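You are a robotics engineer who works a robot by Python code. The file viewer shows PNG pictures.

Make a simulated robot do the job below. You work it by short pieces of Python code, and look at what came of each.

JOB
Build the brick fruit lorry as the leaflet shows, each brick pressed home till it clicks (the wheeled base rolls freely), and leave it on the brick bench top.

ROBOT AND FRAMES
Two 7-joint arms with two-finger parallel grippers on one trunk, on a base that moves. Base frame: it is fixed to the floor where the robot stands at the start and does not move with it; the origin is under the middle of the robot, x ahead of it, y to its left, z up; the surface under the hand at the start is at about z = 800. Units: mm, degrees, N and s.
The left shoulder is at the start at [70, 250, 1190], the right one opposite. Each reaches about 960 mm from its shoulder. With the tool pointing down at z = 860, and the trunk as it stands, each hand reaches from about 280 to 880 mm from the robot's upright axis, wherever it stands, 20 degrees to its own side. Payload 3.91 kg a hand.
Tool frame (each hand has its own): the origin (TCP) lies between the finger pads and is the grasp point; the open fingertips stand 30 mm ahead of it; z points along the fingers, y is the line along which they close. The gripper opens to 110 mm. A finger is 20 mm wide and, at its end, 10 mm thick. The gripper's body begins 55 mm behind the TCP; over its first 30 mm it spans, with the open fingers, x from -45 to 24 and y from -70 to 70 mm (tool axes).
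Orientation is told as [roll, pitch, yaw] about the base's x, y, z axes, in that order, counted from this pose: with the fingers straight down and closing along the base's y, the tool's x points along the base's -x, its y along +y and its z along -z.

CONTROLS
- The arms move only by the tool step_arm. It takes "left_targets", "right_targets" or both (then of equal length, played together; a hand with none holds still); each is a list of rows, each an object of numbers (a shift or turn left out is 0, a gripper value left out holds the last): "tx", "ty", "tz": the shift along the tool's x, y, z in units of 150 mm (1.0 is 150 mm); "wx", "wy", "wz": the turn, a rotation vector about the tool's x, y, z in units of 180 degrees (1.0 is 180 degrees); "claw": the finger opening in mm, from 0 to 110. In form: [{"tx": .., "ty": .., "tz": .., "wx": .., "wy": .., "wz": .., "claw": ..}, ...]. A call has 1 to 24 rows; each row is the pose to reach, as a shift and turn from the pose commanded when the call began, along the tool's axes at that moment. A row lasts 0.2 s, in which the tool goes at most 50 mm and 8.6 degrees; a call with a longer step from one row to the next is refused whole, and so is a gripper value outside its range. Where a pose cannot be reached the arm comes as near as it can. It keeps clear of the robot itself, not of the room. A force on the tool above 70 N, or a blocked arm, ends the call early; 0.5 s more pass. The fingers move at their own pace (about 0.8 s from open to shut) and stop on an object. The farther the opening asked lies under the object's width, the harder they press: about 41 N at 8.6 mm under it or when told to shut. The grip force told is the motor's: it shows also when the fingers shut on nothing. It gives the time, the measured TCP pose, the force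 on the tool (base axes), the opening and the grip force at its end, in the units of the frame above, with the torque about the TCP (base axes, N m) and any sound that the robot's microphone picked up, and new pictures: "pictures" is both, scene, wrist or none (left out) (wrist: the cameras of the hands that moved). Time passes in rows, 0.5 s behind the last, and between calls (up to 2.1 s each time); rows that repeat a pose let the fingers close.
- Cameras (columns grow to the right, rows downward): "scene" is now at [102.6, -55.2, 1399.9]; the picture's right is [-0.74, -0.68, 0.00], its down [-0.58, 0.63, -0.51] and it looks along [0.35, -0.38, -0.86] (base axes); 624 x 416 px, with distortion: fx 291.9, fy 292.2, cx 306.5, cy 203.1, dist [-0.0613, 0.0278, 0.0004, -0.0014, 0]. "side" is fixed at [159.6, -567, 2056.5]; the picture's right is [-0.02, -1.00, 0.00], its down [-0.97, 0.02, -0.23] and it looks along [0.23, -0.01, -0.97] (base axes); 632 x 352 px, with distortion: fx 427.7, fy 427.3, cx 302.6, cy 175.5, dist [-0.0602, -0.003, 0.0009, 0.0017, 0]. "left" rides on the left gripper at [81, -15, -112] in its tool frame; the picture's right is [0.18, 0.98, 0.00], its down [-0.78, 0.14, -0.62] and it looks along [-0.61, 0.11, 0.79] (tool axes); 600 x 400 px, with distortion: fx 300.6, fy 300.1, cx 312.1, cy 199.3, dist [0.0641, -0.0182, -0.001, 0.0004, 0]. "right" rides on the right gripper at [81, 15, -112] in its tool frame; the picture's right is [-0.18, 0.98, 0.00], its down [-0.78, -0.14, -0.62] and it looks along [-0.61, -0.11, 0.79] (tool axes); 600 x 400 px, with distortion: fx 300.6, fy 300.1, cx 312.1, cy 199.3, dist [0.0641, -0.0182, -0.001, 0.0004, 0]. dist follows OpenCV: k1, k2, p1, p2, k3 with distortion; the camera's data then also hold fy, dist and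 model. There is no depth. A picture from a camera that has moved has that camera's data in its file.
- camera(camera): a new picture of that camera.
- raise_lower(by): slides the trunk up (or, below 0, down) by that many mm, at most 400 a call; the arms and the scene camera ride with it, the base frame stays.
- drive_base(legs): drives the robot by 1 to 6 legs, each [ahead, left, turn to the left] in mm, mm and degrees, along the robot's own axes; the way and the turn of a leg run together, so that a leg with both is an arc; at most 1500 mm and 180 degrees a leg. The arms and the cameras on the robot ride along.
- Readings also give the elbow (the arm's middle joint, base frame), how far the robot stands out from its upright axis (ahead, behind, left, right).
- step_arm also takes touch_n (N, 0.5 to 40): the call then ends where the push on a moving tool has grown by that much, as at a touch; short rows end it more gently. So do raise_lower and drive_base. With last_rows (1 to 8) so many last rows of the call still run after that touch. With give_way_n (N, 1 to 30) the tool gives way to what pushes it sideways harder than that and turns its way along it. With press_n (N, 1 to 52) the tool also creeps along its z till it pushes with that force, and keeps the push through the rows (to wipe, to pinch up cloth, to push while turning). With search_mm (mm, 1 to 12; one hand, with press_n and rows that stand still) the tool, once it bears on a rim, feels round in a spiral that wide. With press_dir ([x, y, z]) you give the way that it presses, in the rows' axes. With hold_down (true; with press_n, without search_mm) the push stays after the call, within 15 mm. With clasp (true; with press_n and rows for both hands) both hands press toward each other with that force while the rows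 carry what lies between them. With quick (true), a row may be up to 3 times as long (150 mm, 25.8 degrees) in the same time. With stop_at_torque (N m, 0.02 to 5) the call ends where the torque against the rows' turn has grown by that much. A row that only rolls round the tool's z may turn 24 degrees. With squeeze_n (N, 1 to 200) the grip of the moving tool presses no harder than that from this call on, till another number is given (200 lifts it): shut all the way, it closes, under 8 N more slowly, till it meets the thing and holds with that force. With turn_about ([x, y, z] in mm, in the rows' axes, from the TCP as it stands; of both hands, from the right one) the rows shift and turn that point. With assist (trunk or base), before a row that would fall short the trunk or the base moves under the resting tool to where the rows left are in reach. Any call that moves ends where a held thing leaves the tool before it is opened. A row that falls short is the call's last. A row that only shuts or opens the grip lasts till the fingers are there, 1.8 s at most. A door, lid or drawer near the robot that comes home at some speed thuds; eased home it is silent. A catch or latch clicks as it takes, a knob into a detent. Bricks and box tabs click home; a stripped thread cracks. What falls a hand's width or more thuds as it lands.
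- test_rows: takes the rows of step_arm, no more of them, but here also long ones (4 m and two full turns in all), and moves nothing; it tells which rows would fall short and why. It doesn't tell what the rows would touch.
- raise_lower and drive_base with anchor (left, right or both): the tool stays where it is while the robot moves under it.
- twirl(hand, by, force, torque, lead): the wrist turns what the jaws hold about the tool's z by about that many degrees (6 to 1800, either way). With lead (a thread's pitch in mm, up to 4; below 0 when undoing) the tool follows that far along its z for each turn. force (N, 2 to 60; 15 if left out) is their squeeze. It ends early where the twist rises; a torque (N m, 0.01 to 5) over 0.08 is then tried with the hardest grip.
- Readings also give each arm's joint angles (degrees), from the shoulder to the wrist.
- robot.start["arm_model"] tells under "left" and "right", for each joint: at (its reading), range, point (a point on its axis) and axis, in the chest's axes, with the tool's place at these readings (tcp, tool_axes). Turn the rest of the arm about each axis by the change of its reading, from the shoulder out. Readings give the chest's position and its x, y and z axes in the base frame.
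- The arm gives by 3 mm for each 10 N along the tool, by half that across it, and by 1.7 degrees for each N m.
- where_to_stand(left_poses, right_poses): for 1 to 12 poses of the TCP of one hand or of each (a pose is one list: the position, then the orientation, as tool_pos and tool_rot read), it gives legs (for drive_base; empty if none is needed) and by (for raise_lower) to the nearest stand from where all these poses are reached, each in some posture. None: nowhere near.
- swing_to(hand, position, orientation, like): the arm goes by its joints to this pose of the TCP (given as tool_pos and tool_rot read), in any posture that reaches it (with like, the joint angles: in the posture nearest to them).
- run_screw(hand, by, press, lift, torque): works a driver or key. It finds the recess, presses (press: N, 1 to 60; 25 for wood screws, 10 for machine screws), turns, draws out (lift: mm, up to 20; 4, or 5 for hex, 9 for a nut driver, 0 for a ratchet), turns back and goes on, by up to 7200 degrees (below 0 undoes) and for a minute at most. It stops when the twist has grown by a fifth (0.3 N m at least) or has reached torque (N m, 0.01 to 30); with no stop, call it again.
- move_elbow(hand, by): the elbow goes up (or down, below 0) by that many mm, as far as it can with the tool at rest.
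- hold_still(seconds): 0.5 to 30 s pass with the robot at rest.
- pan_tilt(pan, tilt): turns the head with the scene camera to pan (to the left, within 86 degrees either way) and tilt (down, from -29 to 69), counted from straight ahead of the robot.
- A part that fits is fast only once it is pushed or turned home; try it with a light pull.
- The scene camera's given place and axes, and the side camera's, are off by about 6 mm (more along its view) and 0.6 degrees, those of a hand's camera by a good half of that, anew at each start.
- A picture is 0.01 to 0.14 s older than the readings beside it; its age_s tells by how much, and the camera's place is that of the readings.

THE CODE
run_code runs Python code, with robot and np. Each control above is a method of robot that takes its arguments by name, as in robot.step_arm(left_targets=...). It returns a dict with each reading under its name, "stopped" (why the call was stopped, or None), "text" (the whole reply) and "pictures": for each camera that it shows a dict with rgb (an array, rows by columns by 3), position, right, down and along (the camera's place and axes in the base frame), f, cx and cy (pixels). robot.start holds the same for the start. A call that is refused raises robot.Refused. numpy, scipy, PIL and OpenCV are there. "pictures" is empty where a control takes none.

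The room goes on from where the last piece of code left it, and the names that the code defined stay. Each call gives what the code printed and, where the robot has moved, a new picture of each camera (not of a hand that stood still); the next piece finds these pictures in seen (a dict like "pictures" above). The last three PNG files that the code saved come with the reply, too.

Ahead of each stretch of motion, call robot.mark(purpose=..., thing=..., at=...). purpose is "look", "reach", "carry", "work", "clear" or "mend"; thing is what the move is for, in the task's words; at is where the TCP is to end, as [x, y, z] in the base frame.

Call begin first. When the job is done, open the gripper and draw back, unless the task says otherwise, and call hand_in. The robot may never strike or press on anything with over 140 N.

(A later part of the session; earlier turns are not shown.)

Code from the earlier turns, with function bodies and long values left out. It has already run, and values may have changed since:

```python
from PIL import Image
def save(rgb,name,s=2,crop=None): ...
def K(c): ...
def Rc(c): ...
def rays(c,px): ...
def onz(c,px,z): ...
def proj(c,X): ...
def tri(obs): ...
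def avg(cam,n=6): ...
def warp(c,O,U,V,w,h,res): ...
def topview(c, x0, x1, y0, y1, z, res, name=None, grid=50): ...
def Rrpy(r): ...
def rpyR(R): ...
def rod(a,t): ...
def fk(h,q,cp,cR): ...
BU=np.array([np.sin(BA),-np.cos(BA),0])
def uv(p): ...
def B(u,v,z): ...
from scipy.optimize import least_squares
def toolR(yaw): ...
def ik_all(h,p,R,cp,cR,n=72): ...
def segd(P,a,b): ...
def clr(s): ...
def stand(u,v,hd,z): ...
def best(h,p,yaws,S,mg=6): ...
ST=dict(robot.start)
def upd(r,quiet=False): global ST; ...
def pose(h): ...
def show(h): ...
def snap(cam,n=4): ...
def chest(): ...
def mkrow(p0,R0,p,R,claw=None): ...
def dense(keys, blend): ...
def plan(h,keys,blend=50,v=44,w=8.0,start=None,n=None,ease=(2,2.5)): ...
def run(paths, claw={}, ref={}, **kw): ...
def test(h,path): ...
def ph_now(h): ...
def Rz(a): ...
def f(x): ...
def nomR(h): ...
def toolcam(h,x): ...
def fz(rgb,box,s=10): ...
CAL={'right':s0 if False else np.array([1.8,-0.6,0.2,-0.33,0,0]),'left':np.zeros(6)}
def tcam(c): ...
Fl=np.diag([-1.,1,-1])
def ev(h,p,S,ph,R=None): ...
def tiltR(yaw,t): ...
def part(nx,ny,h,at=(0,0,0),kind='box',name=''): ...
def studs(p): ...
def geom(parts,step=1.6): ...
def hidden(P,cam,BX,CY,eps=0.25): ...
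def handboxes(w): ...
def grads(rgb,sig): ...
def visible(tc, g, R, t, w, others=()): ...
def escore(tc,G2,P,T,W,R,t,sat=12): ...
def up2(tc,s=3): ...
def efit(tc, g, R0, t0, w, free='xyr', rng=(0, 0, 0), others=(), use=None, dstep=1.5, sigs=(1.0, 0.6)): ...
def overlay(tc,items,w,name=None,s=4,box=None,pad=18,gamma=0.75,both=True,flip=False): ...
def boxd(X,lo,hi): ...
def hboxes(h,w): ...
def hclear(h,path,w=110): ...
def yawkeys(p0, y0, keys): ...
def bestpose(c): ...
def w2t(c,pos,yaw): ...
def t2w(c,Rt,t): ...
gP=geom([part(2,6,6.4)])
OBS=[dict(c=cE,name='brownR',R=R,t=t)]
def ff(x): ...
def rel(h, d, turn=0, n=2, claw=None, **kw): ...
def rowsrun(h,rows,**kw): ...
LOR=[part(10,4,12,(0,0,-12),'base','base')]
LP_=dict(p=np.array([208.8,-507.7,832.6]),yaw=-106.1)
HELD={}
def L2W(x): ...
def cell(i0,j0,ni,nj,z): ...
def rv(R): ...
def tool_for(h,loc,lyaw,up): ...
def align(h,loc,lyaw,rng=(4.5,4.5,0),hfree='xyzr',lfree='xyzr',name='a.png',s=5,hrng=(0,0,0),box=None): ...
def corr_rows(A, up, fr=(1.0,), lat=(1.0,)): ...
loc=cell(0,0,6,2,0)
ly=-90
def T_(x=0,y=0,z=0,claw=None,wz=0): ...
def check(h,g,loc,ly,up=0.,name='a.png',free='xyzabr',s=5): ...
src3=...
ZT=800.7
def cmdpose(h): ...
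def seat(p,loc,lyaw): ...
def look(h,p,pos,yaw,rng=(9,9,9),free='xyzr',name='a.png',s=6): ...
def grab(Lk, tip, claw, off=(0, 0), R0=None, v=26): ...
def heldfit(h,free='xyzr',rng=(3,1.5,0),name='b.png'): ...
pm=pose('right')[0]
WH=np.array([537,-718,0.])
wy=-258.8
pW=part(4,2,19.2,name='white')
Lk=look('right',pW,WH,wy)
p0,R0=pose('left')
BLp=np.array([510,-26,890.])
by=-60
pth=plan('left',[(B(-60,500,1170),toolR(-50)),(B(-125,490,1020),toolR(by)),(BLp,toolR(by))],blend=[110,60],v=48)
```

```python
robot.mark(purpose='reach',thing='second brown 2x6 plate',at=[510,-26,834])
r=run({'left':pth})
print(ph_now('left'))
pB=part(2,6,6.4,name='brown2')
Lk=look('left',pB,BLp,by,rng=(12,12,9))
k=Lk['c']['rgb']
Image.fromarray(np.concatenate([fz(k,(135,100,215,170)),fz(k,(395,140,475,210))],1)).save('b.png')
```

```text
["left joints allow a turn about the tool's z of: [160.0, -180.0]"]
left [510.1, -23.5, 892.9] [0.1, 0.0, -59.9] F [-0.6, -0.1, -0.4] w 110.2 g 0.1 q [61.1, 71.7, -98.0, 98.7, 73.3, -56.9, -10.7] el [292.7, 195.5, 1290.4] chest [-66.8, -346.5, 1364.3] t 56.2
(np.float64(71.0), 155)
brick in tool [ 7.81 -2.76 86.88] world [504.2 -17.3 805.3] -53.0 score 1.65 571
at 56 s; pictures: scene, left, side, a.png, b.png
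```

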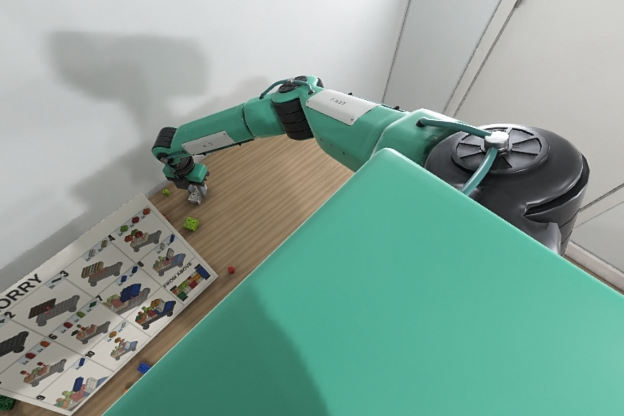

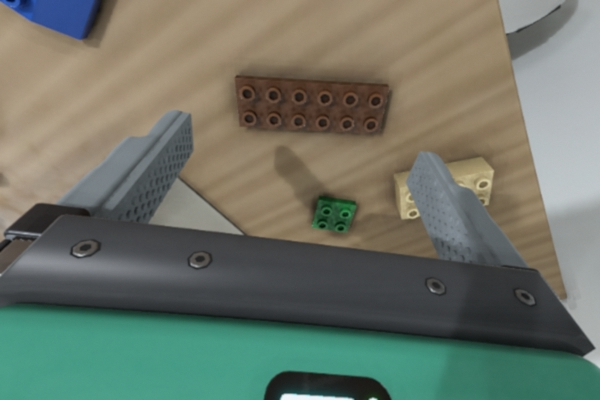

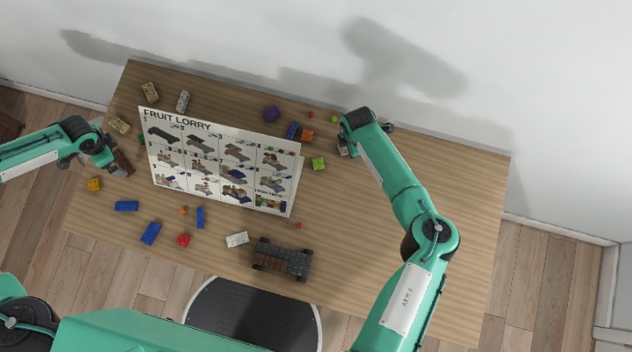

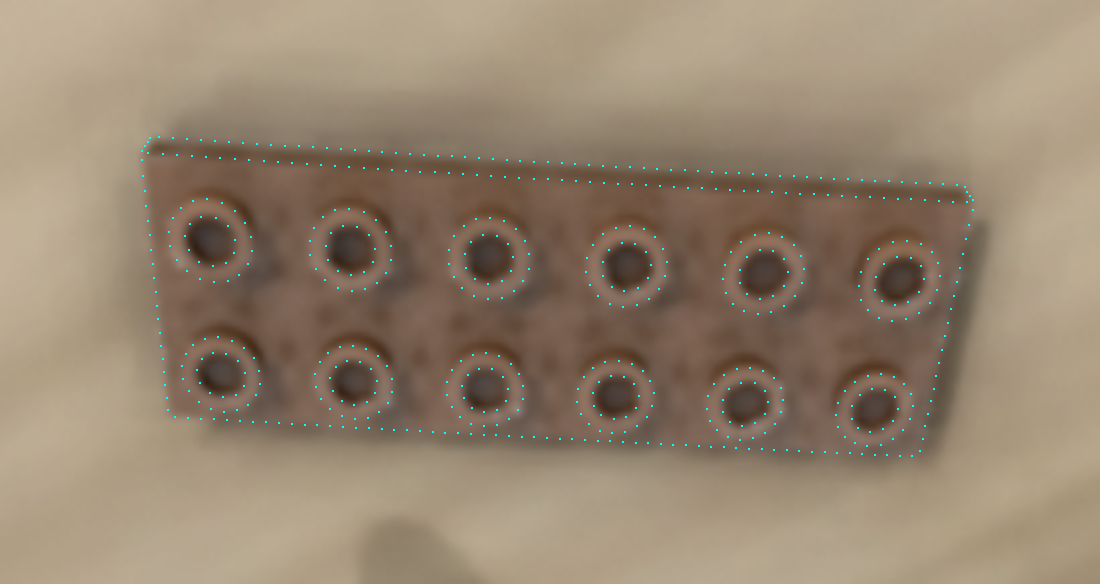

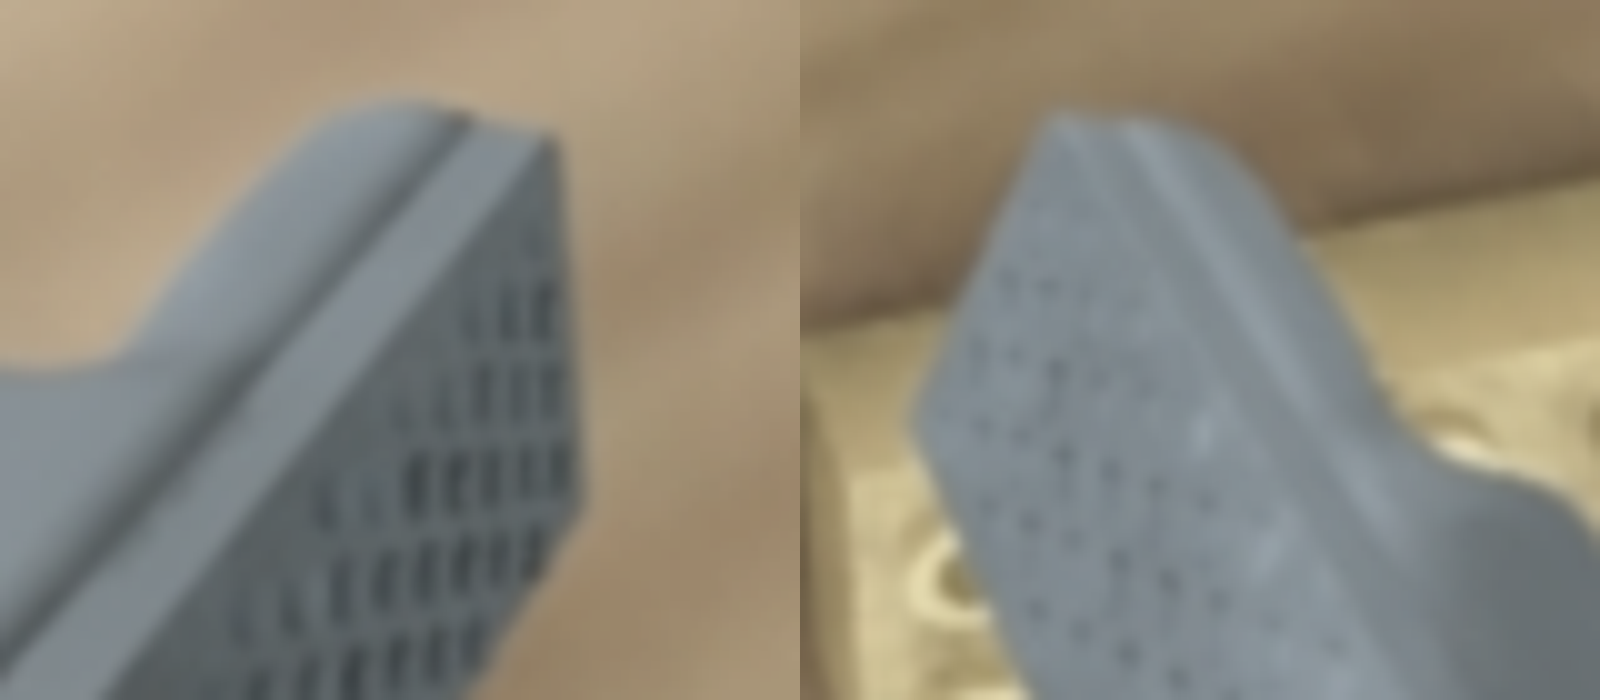

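```python
FXL=np.array([(10,-56.93,30.8),(-10,-56.93,30.8),(10,56.93,30.8),(-10,56.93,30.8)]);FPL=np.array([(190.5,112.8),(193.3,150.0),(419.5,150.5),(405.3,181.5)])
print(proj(toolcam('left',np.zeros(6)),FXL)-FPL)
s=least_squares(lambda x:np.r_[(proj(toolcam('left',x),FXL)-FPL).ravel()/0.4,x[:3]/5,x[3:6]/0.3],np.zeros(6));print(s.x.round(2),(s.fun[:8]*.4).round(1),np.sqrt(np.diag(np.linalg.inv(s.jac.T@s.jac))).round(2))
CAL['left']=s.x.copy()
c=Lk['c'];tc=tcam(c)
R,t,scv,n=efit(tc,Lk['g'],Lk['R'],Lk['t']+s.x[:3],110,'xyzabr');print(t,t2w(c,R,t),rv(bestpose(c)[1]@R@Rz(53)))
R,t,scv,n=efit(tc,Lk['g'],Lk['R'],Lk['t']+s.x[:3],110,'xyzr');print(t,t2w(c,R,t))
Lk['R'],Lk['t']=R,t
```

```text
[[13.27063337  8.74914832]
 [12.21695547  6.34733867]
 [ 0.82763524  6.6901811 ]
 [ 1.1348531   5.43101048]]
[-5.75  4.16  5.    0.16  0.08 -0.15] [-0.1 -0.1  0.2  0.1  0.1 -0.3 -0.2  0.4] [0.7  0.89 0.46 0.26 0.28 0.16]
[ 1.13173509  1.85956658 91.66915952] (array([511.57518667, -20.73254317, 800.50901006]), np.float64(-53.08693534582312)) [-2.68117592 -2.31957363 -0.07944768]
[ 1.77462301  1.76592885 91.7209654 ] (array([511.17160181, -20.22337971, 800.45774023]), np.float64(-53.183548228698484))
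at 56 s; pictures: none, as the robot has not moved
```

```python
r=grab(Lk,2.6,86)
heldfit('left',name=None)
loc=cell(0,2,6,2,0);ly=90
pt,Rt=tool_for('left',loc+[0,1,0],ly,14);print(pt,rpyR(Rt),uv(pt))
p0,R0=pose('left')
pth=plan('left',[(p0+[0,0,58]-8*BU,R0),(B(-30,365,900),toolR(-30)),(pt+[0,0,24],Rt),(pt,Rt)],blend=[30,90,20]);hclear('left',pth,96);test('left',pth)
```

```text
leaflet 39 at 4 / 5 wall 260
left [507.7, -21.3, 832.2] [-0.4, -0.4, -53.2] F [0.2, -0.6, -0.1] T [0.0, -0.03, 0.01] w 94.7 g 35.7 t 58.1
held [-0.09 -0.16 31.58] moved [-0.09 -0.16 -1.02] [0.   0.   0.21] 1.76 542
[ 237.0083228  -480.05517671  878.1789817 ] [  0.           0.         -16.05369795] [395.50112576 360.8389908 ]
leaflet 44 at 0 / 17 wall 266
every row is in reach
at 58 s; pictures: scene, left, side
```

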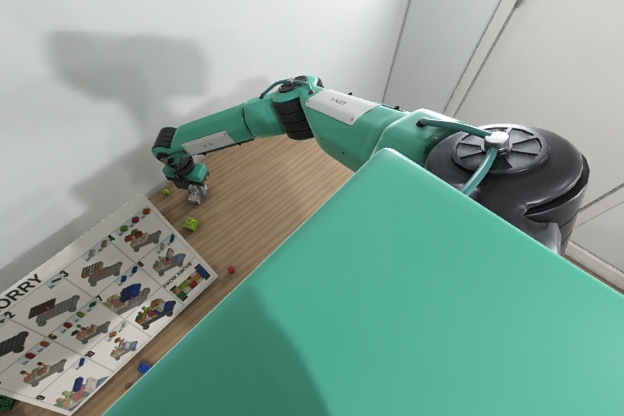

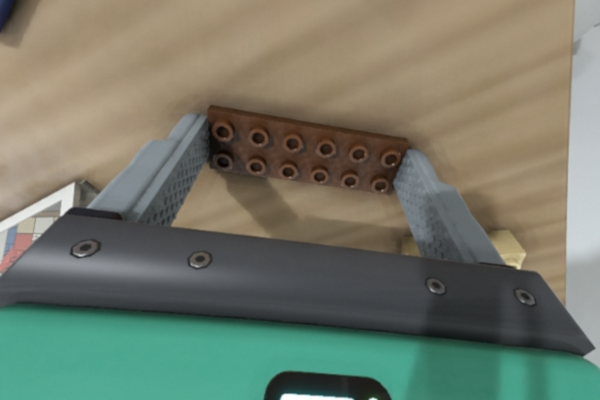

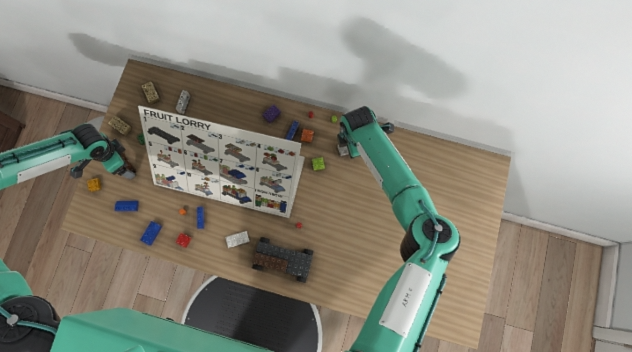

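```python
def settle(h,name=None,free='xyzr',rng=(3,1.5,0)):
    # right after the grip, with the brick still flat on the bench
    c=snap(h);tc=tcam(c);H=HELD[h];Rw=bestpose(c)[1];M=Rw@H['R'];yw=np.degrees(np.arctan2(M[1,0],M[0,0]))
    R,t,scv,n=efit(tc,H['g'],Rw.T@Rz(yw),H['t'],c['w'],free,rng=rng)
    print('held',t.round(2),'moved',(t-H['t']).round(2),rv(R@H['R0'].T).round(2),round(scv,2),n);H['R'],H['t'],H['R0']=R,t,R.copy()
    if name: overlay(tc,[(H['g'],R,t)],c['w'],name,s=5,both=False,pad=25)
settle('left')
pt,Rt=tool_for('left',loc+[0,1,0],ly,14)
pth=plan('left',[(p0+[0,0,58]-8*BU,R0),(B(-30,365,900),toolR(-30)),(pt+[0,0,24],Rt),(pt,Rt)],blend=[30,90,20])
robot.mark(purpose='carry',thing='second brown 2x6 plate',at=(pt-[0,0,11]).round().tolist())
r=run({'left':pth})
A=align('left',loc,ly)
```

```text
held [-0.04 -0.13 31.59] moved [0.05 0.03 0.01] [-0.4   0.35 -0.01] 1.76 542
["left joints allow a turn about the tool's z of: [300.0, -130.0]"]
left [238.4, -481.0, 877.5] [0.0, -0.1, -16.4] F [-0.3, -0.1, -0.7] w 94.7 g 35.1 q [47.5, 14.1, -96.2, 107.1, 45.4, -87.8, 96.3] el [362.7, -136.7, 1098.7] chest [-69.4, -348.6, 1364.9] t 62.5
held [-0.11 -0.14 31.82] moved [-0.07 -0.01  0.23] [0.   0.   0.06] 1.77 542
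lorry [ 206.5 -507.2  833.1] -106.33 shift(l) [ 2.4 -4.9  0.5] 1.89 1149
brick off target (lorry axes) [-2.29  7.81 11.93] yaw -0.05
at 63 s; pictures: scene, left, side, a.png
```

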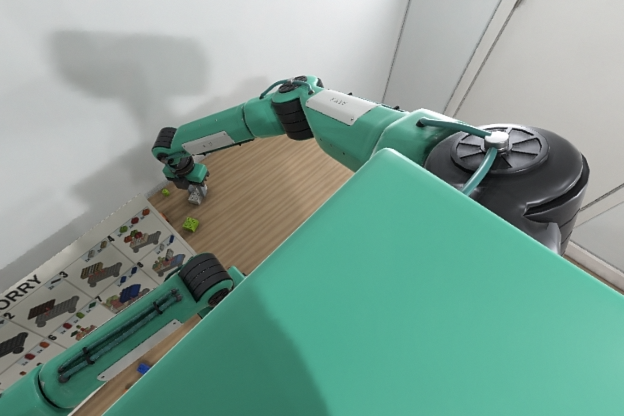

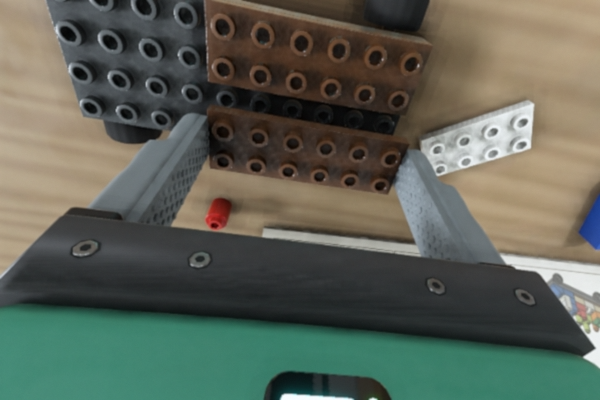

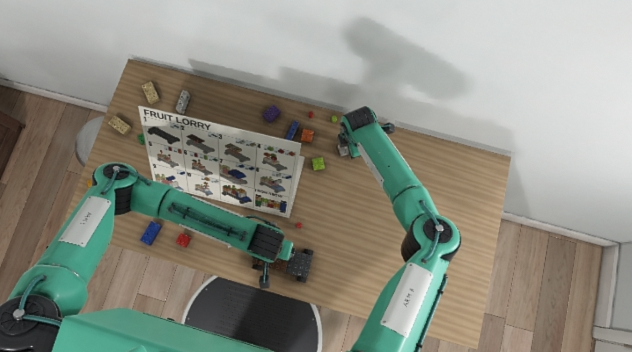

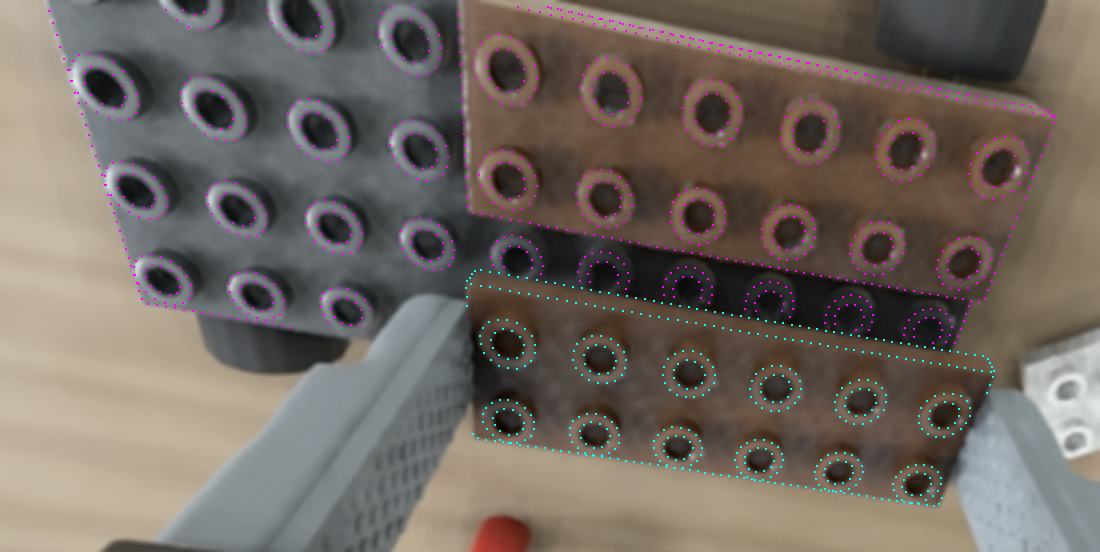

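```python
def toward(A,up,off=(0,0),fr=(0.5,1),lat=(0.9,1),**kw):
    B_=dict(A);B_['e']=A['e']-[off[0],off[1],0];return rowsrun(A['h'],corr_rows(B_,up,fr,lat),**kw)
r=toward(A,5.8,(0,1.2))
A=align('left',loc,ly,rng=(0,0,0))
```

```text
left [231.8, -480.7, 870.4] [0.0, 0.0, -16.4] F [-0.8, 0.0, -0.9] T [0.0, 0.0, -0.03] w 94.7 g 36.0 t 63.3
held [-0.06 -0.14 31.77] moved [ 0.05 -0.   -0.05] [0.   0.   0.02] 1.85 542
lorry [ 206.7 -507.2  833.1] -106.27 shift(l) [-0.1  0.2  0.5] 1.91 1070
brick off target (lorry axes) [-0.89  0.95  5.69] yaw -0.06
at 63 s; pictures: scene, left, side, a.png
```

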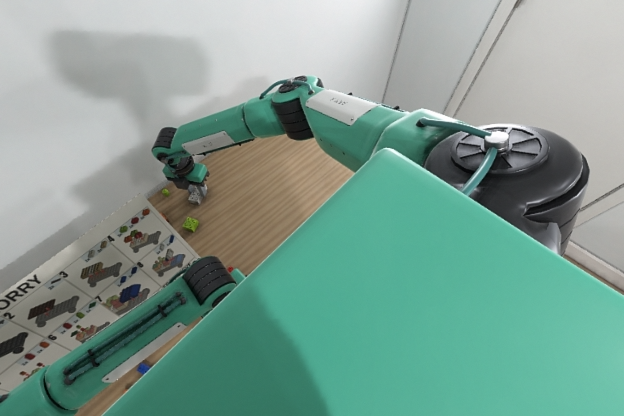

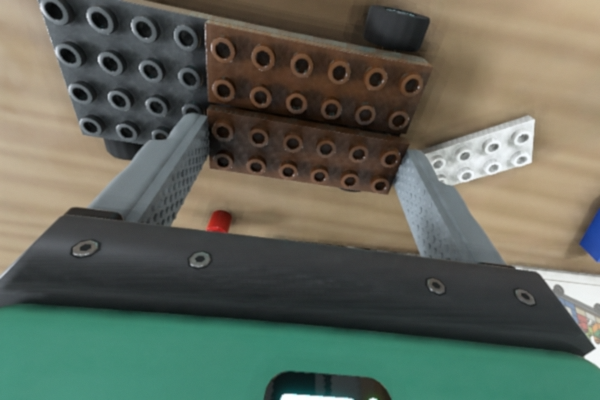

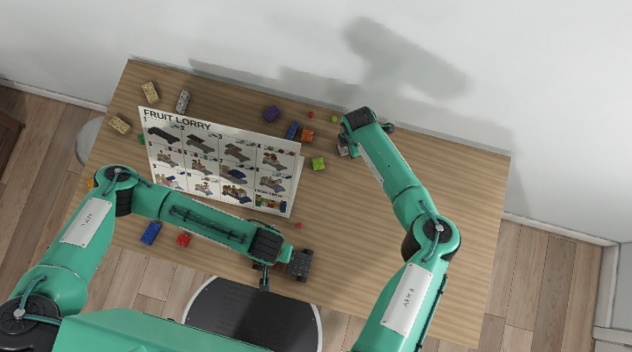

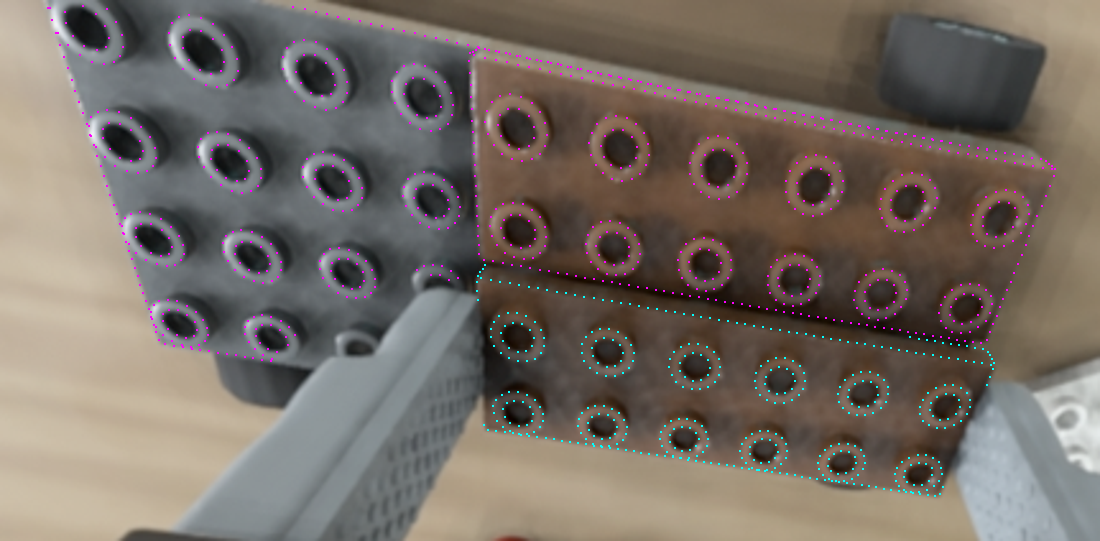

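```python
def touchdown(A,off=(0,0),n=6,up=0.):
    return toward(A,up,off,(0.05,0.3,0.55,0.8,1.0),(1,1,1,1,1),touch_n=n)
r=touchdown(A)
A=align('left',loc,ly,rng=(0,0,0))
```

```text
STOPPED: stopped in row 5 (left hand): the force on the tool changed by as much as was asked; the commanded pose now lies on the row's line, as far along as the tool got
left [229.9, -481.9, 867.5] [-0.1, -0.2, -15.9] F [0.5, -0.2, -0.1] T [-0.01, 0.01, 0.0] w 94.7 g 35.6 t 64.8
held [ 0.06 -0.16 31.58] moved [ 0.12 -0.02 -0.18] [0.   0.   0.07] 1.87 542
lorry [ 206.1 -507.7  832.7] -106.02 shift(l) [ 0.7 -0.5  0.1] 1.95 1005
brick off target (lorry axes) [-0.08  0.07  3.06] yaw 0.12
at 65 s; pictures: scene, left, side, a.png
```

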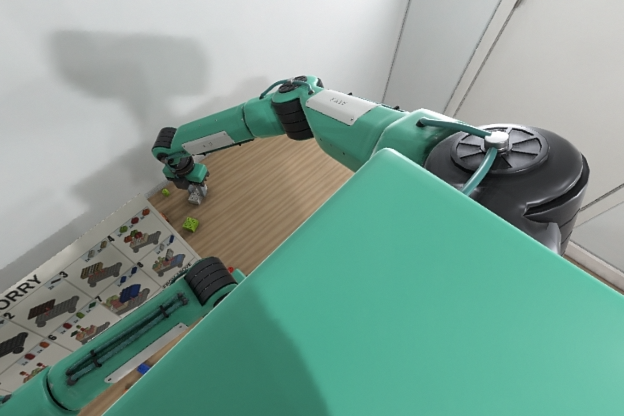

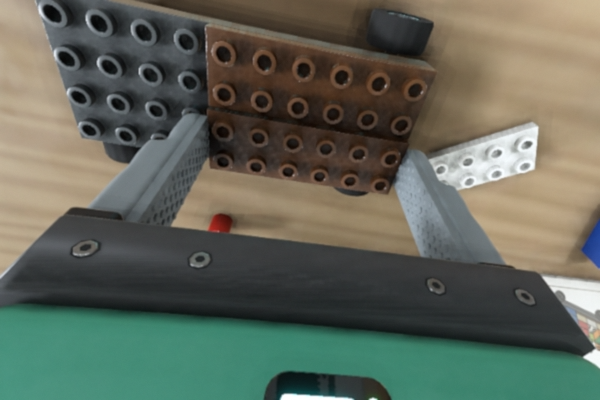

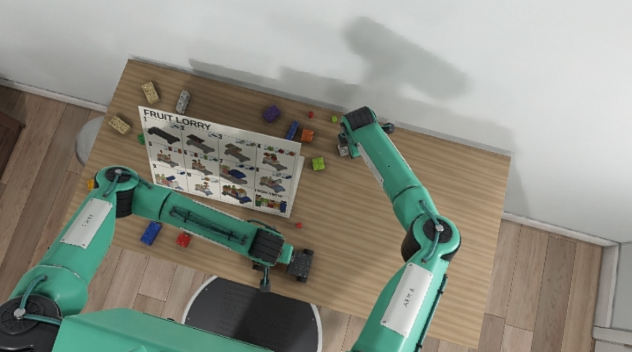

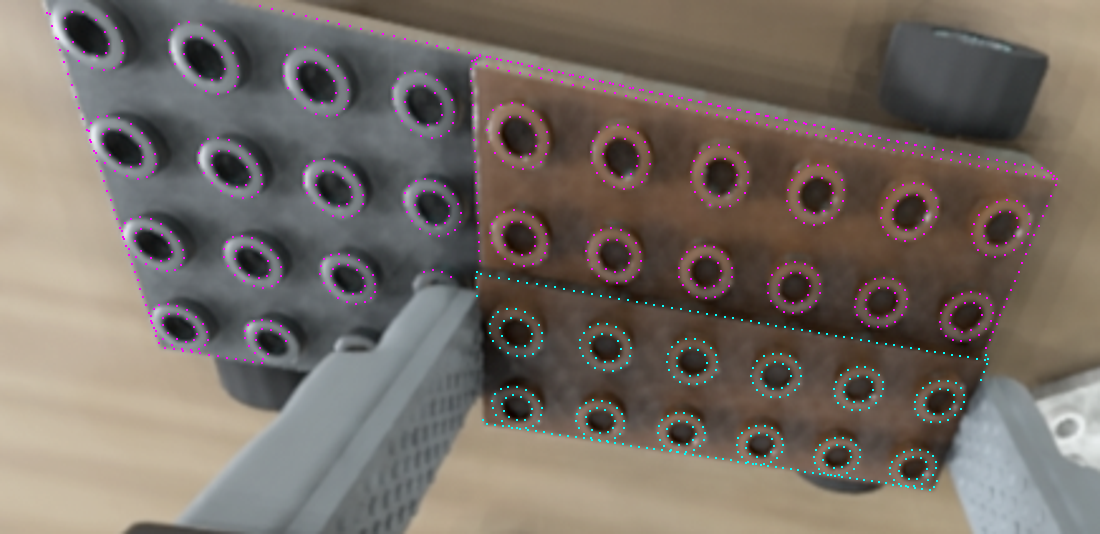

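```python
robot.mark(purpose='work',thing='second brown 2x6 plate',at=(pose('left')[0]+[0,0,6]).round().tolist())
r=rowsrun('left',[T_(claw=102),T_(0,0,-8,102),T_(0,0,-12.5,102),T_(0,0,-12.5,70)])
r=rowsrun('left',[dict(tz=0)]*6,press_n=50)
_=check('left',gP,loc,ly,0.5)
```

```text
left [230.7, -482.1, 879.7] [-0.1, -0.1, -15.9] F [0.8, 0.5, -0.3] T [0.0, 0.02, 0.0] w 69.6 g 0.1 t 66.4
['heard: click']
left [230.2, -483.9, 871.6] [-0.1, -0.2, -16.0] F [-1.1, 0.6, 47.9] T [0.35, 0.0, 0.05] w 69.6 g 0.0 t 67.7
lorry [ 205.  -511.3  832.6] -106.09 shift [ 3.7 -0.1  0. ] | brick in tool [-0.3 -1.1 39.4] off seat [ 0.08  0.04 -0.3 ] [-0.99  0.09 -0.64]
at 68 s; pictures: scene, left, side, a.png
```

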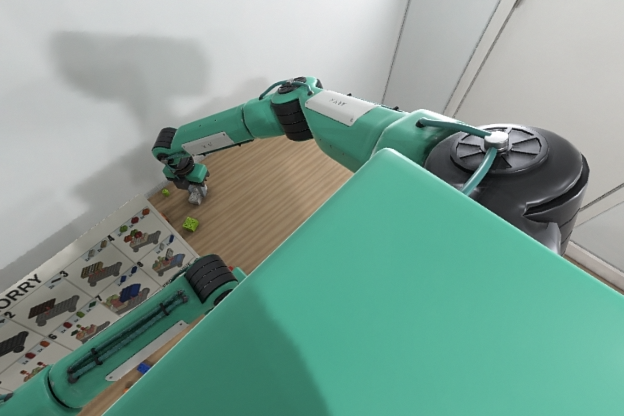

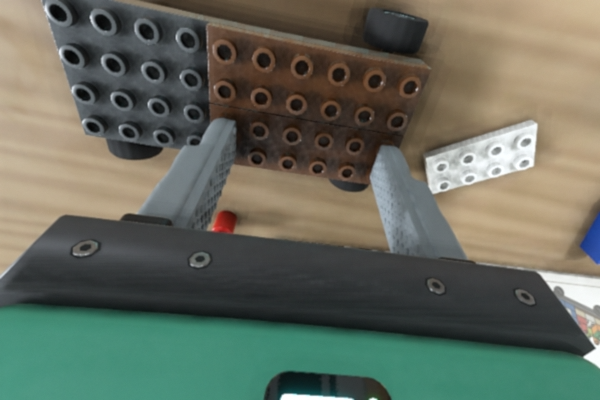

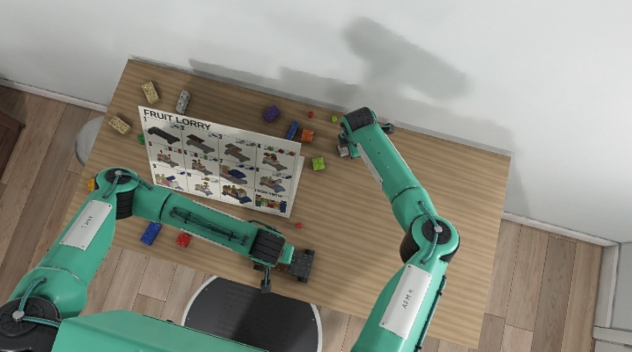

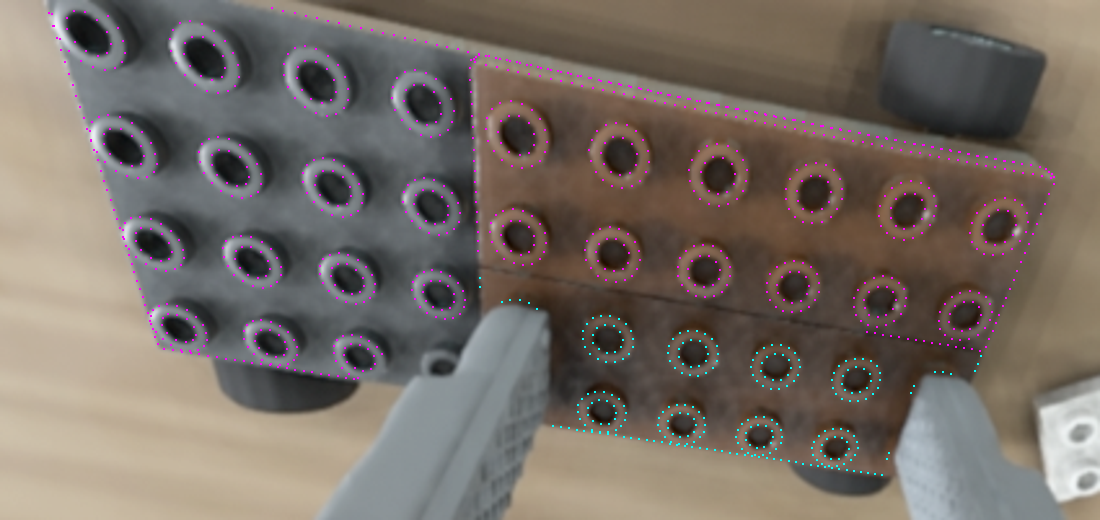

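```python
seat(pB,loc,ly)
LPH={'left':LP_['p'].copy()}
p0,R0=cmdpose('left');pm=pose('left')[0]
TB=np.array([627,-8,0.]);ty_=-32.5
pth=plan('left',[(pm+[0,0,45],R0),(B(-110,385,915),toolR(-27)),(TB+[0,0,890],toolR(ty_))],blend=[25,110],start=(p0,R0),v=48)
hclear('left',pth,86)
robot.mark(purpose='reach',thing='tan 2x4 brick',at=[627,-8,839])
r=run({'left':pth},claw={'left':[70,70,86]},ref={'left':(p0,R0)})
pT=part(2,4,19.2,name='tan')
Lk=look('left',pT,TB,ty_)
```

```text
leaflet 63 at 13 / 18 wall 169
["left joints allow a turn about the tool's z of: [170.0, -170.0]"]
left [629.0, -5.4, 888.9] [0.0, 0.0, -32.3] F [-0.3, -1.0, 0.6] w 85.7 g 0.1 q [61.7, 61.0, -91.7, 74.1, 83.3, -60.7, -0.8] el [337.8, 144.0, 1260.4] chest [-67.1, -347.0, 1363.6] t 72.3
brick in tool [ 1.24 -1.58 86.59] world [626.8  -4.9 801.7] -36.46 score 2.03 410
at 72 s; pictures: scene, left, side, a.png
```

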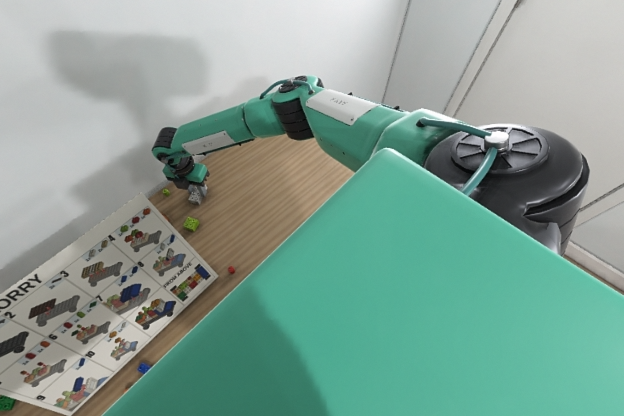

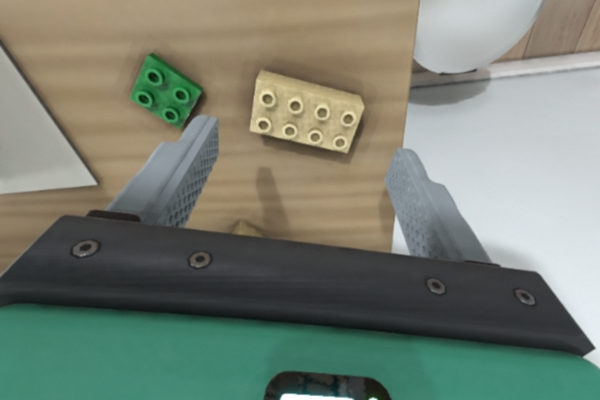

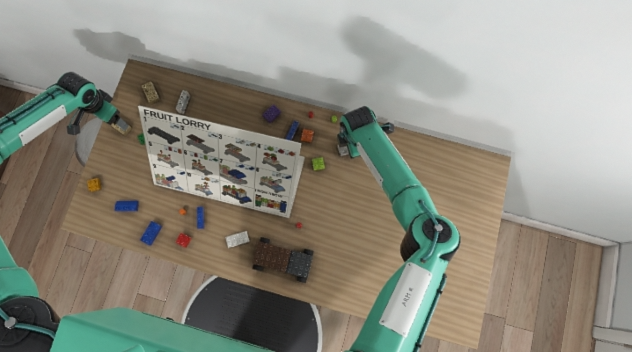

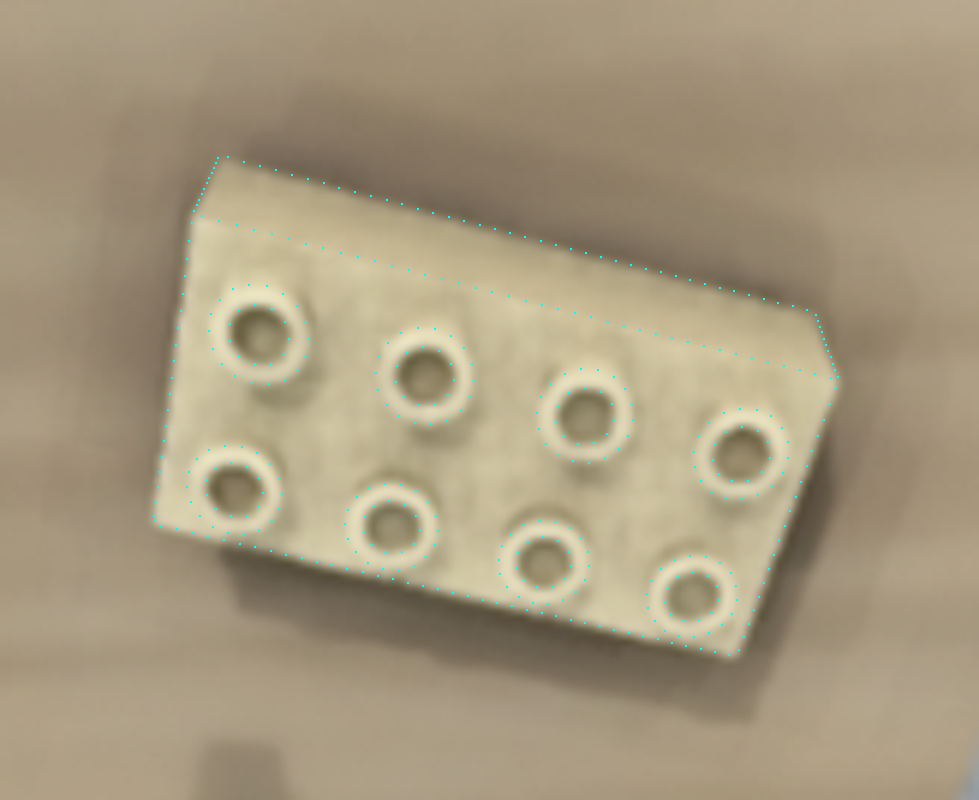

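```python
r=grab(Lk,8,50);settle('left')
settle('right')
LP_['p'][:2]=[209,-510.5]
loc=cell(2,0,2,4,6.4);ly=-90
pt,Rt=tool_for('right',loc,ly,11);print(pt,rpyR(Rt),uv(pt))
p0,R0=pose('right')
pth=plan('right',[(p0+[0,0,62],R0),(B(525,420,915),toolR(-228)),(pt+[0,0,20],Rt),(pt,Rt)],blend=[30,80,18]);hclear('right',pth,32)
robot.mark(purpose='carry',thing='white 2x4 brick',at=(pt-[0,0,11]).round().tolist())
r=run({'right':pth})
A=align('right',loc,ly,rng=(6,6,0))
```

```text
leaflet 107 at 0 / 4 wall 167
left [627.4, -7.4, 837.1] [0.1, 0.0, -36.8] F [-0.1, -0.2, 0.6] T [-0.01, 0.02, 0.03] w 62.5 g 41.3 t 74.4
held [-1.000e-02 -1.300e-01  3.648e+01] moved [-0.01 -0.13 -1.52] [ 0.1   0.07 -0.04] 1.93 379
held [-9.500e-01 -3.000e-02  3.799e+01] moved [-0.07  0.02 -0.04] [ 0.01 -0.3   0.82] 2.16 341
[ 218.59450432 -479.97066885  887.9936981 ] [1.64481769e-02 2.96549093e-01 1.64729393e+02] [400.52635406 343.12394259]
leaflet 28 at 5 / 14 wall 50
["right joints allow a turn about the tool's z of: [110.0, -300.0]"]
right [217.5, -481.1, 889.3] [0.1, 0.3, 164.7] F [0.4, 1.1, 0.1] w 30.4 g 41.1 q [60.1, 24.4, -110.9, 119.3, -131.5, 77.7, 103.9] el [187.5, -835.3, 1172.0] chest [-67.7, -347.9, 1363.5] t 78.2
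held [-0.84  0.05 37.77] moved [ 0.11  0.08 -0.22] [ 0.    0.   -0.19] 2.23 341
lorry [ 209.5 -509.7  832. ] -105.74 shift(l) [-1.   0.3 -0.6] 1.84 1097
brick off target (lorry axes) [ 3.39 -0.47 12.46] yaw -0.23
at 78 s; pictures: scene, right, left, side, a.png
```

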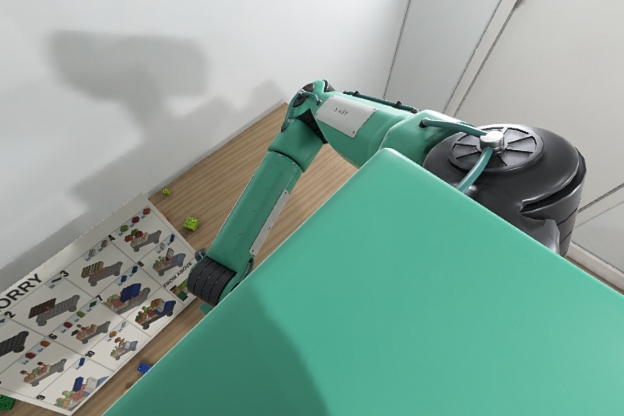

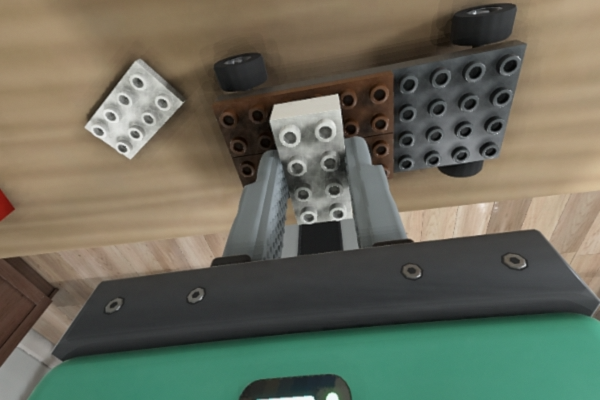

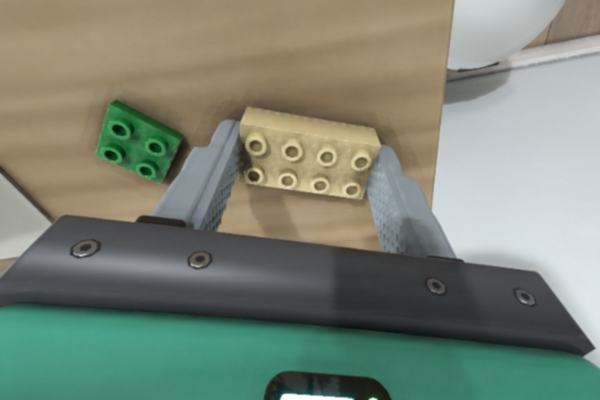

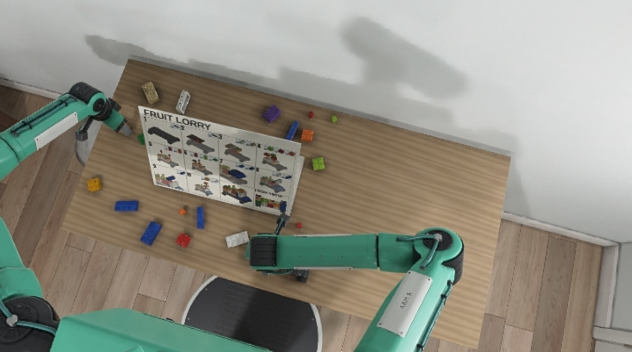

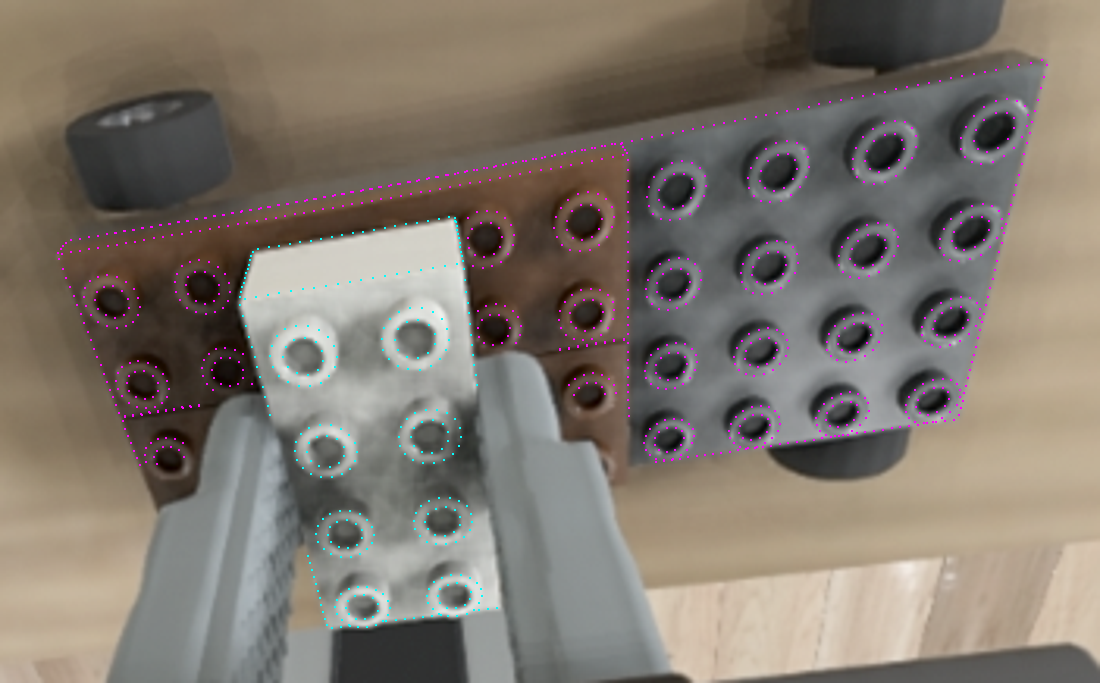

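```python
def land(A,loc,ly,off=(0,0),up=6.0,hfree='xyzr',lfree='xyzr',off2=(0,0)):
    h=A['h'];r=toward(A,up,off)
    A=align(h,loc,ly,rng=(0,0,0),name=None,hfree=hfree,lfree=lfree)
    if np.abs(A['e'][:2]-off).max()>3 or A['e'][2]<4.0: print('unexpected');return A
    r=touchdown(A,off2)
    return align(h,loc,ly,rng=(0,0,0),hfree=hfree,lfree=lfree)
A=land(A,loc,ly)
```

```text
right [218.2, -477.2, 882.7] [0.1, 0.2, 164.7] F [0.1, 0.0, 0.3] T [0.01, 0.01, -0.01] w 30.4 g 41.1 t 78.9
held [-9.400e-01  1.000e-02  3.796e+01] moved [-0.1  -0.04  0.19] [ 0.    0.   -0.18] 2.2 341
lorry [ 208.7 -509.1  832.5] -105.73 shift(l) [-0.3 -0.9 -0.1] 1.82 1066
brick off target (lorry axes) [-0.69  0.06  5.62] yaw -0.29
STOPPED: stopped in row 5 (right hand): the force on the tool changed by as much as was asked; the commanded pose now lies on the row's line, as far along as the tool got
right [219.3, -478.4, 881.0] [0.0, 0.2, 165.0] F [0.6, -0.1, 0.0] T [0.01, 0.02, 0.01] w 30.4 g 41.3 t 80.3
held [-1.010e+00 -1.000e-02  3.803e+01] moved [-0.07 -0.02  0.07] [ 0.    0.   -0.24] 2.23 341
lorry [ 208.5 -509.1  832.5] -105.8 shift(l) [ 0.  -0.2 -0.1] 1.86 1030
brick off target (lorry axes) [-1.02  1.15  4.62] yaw 0.23
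at 80 s; pictures: scene, right, side, a.png
```

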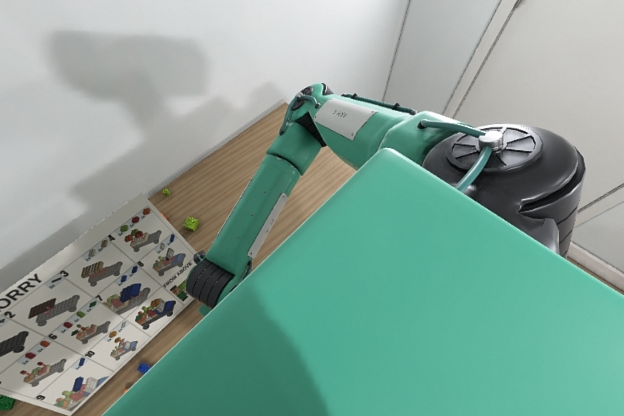

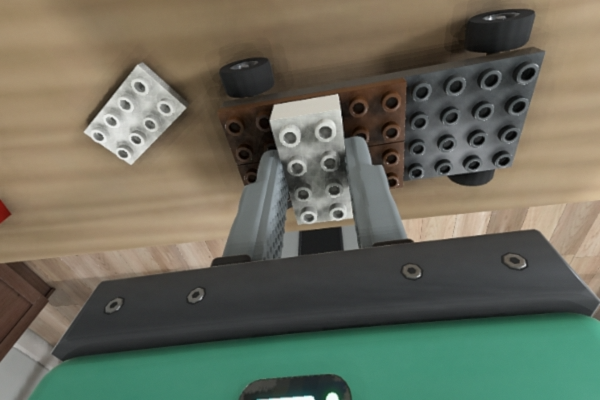

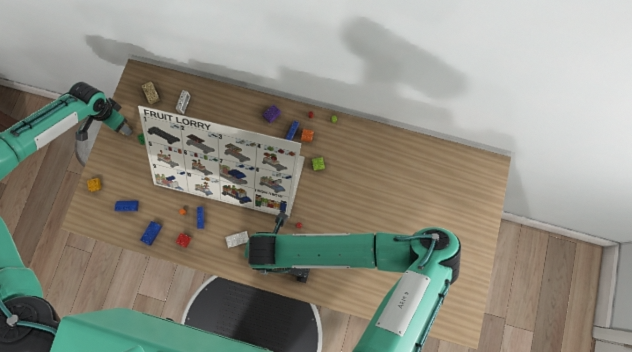

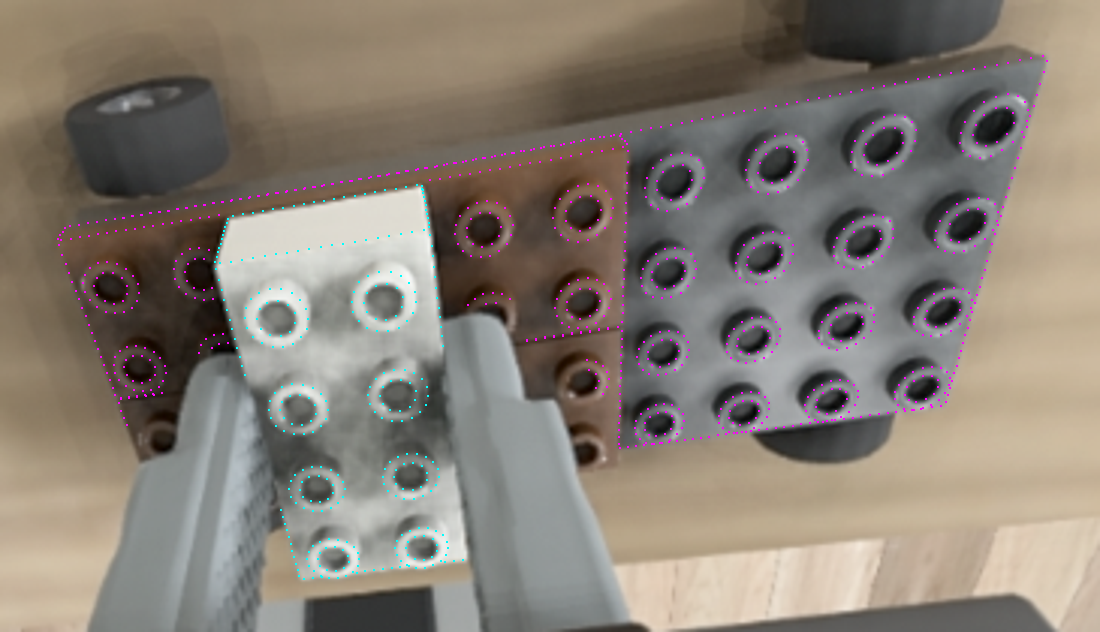

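```python
robot.mark(purpose='mend',thing='white 2x4 brick',at=(pose('right')[0]).round().tolist())
r=toward(A,5.3,(0,0),fr=(1,1),lat=(0.5,1))
A=align('right',loc,ly,rng=(0,0,0),name=None)
```

```text
right [218.7, -480.0, 880.8] [0.0, 0.2, 165.0] F [-1.5, 0.2, 0.6] T [0.0, -0.01, 0.04] w 30.4 g 41.2 t 80.9
held [-8.900e-01  1.000e-02  3.788e+01] moved [ 0.12  0.02 -0.16] [ 0.    0.   -0.21] 2.22 341
lorry [ 209.7 -510.3  831.5] -105.76 shift(l) [ 0.8  1.5 -1.1] 1.83 1066
brick off target (lorry axes) [ 0.1  -0.01  5.25] yaw 0.21
at 81 s; pictures: scene, side
```

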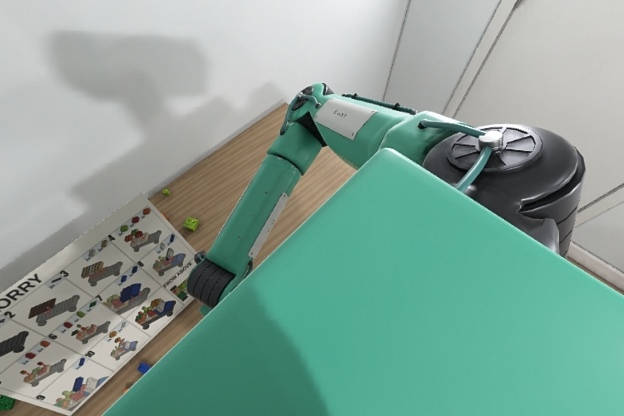

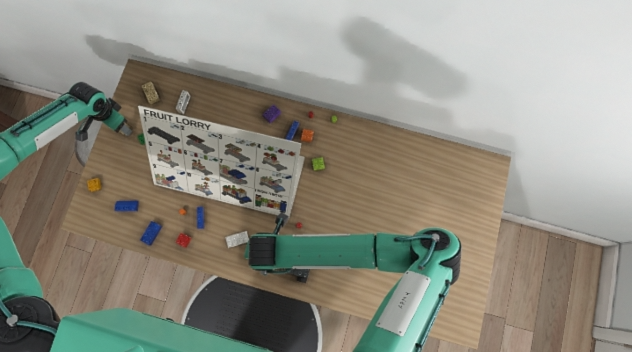

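```python
robot.mark(purpose='work',thing='white 2x4 brick',at=(pose('right')[0]-[0,0,5]).round().tolist())
r=toward(A,2.6,(0,0),fr=(1,),lat=(1,))
A=align('right',loc,ly,rng=(0,0,0),name=None)
if A['e'][2]<3.8 and np.abs(A['e'][:2]).max()<0.7:
    r=rowsrun('right',[dict(tz=0)]*5,press_n=38)
    A=align('right',loc,ly,rng=(3,0,0),hfree='xyzabr')
```

```text
right [217.9, -478.7, 880.4] [0.0, 0.5, 164.7] F [-0.8, 0.4, 4.0] T [-0.01, -0.11, 0.0] w 30.4 g 40.9 t 81.7
held [-0.88  0.04 37.86] moved [ 0.01  0.03 -0.02] [ 0.    0.   -0.22] 2.22 341
lorry [ 209.6 -509.7  831.7] -105.79 shift(l) [-0.5 -0.2 -0.9] 1.84 1071
brick off target (lorry axes) [ 0.07 -0.57  4.61] yaw -0.14
at 82 s; pictures: scene, side
```

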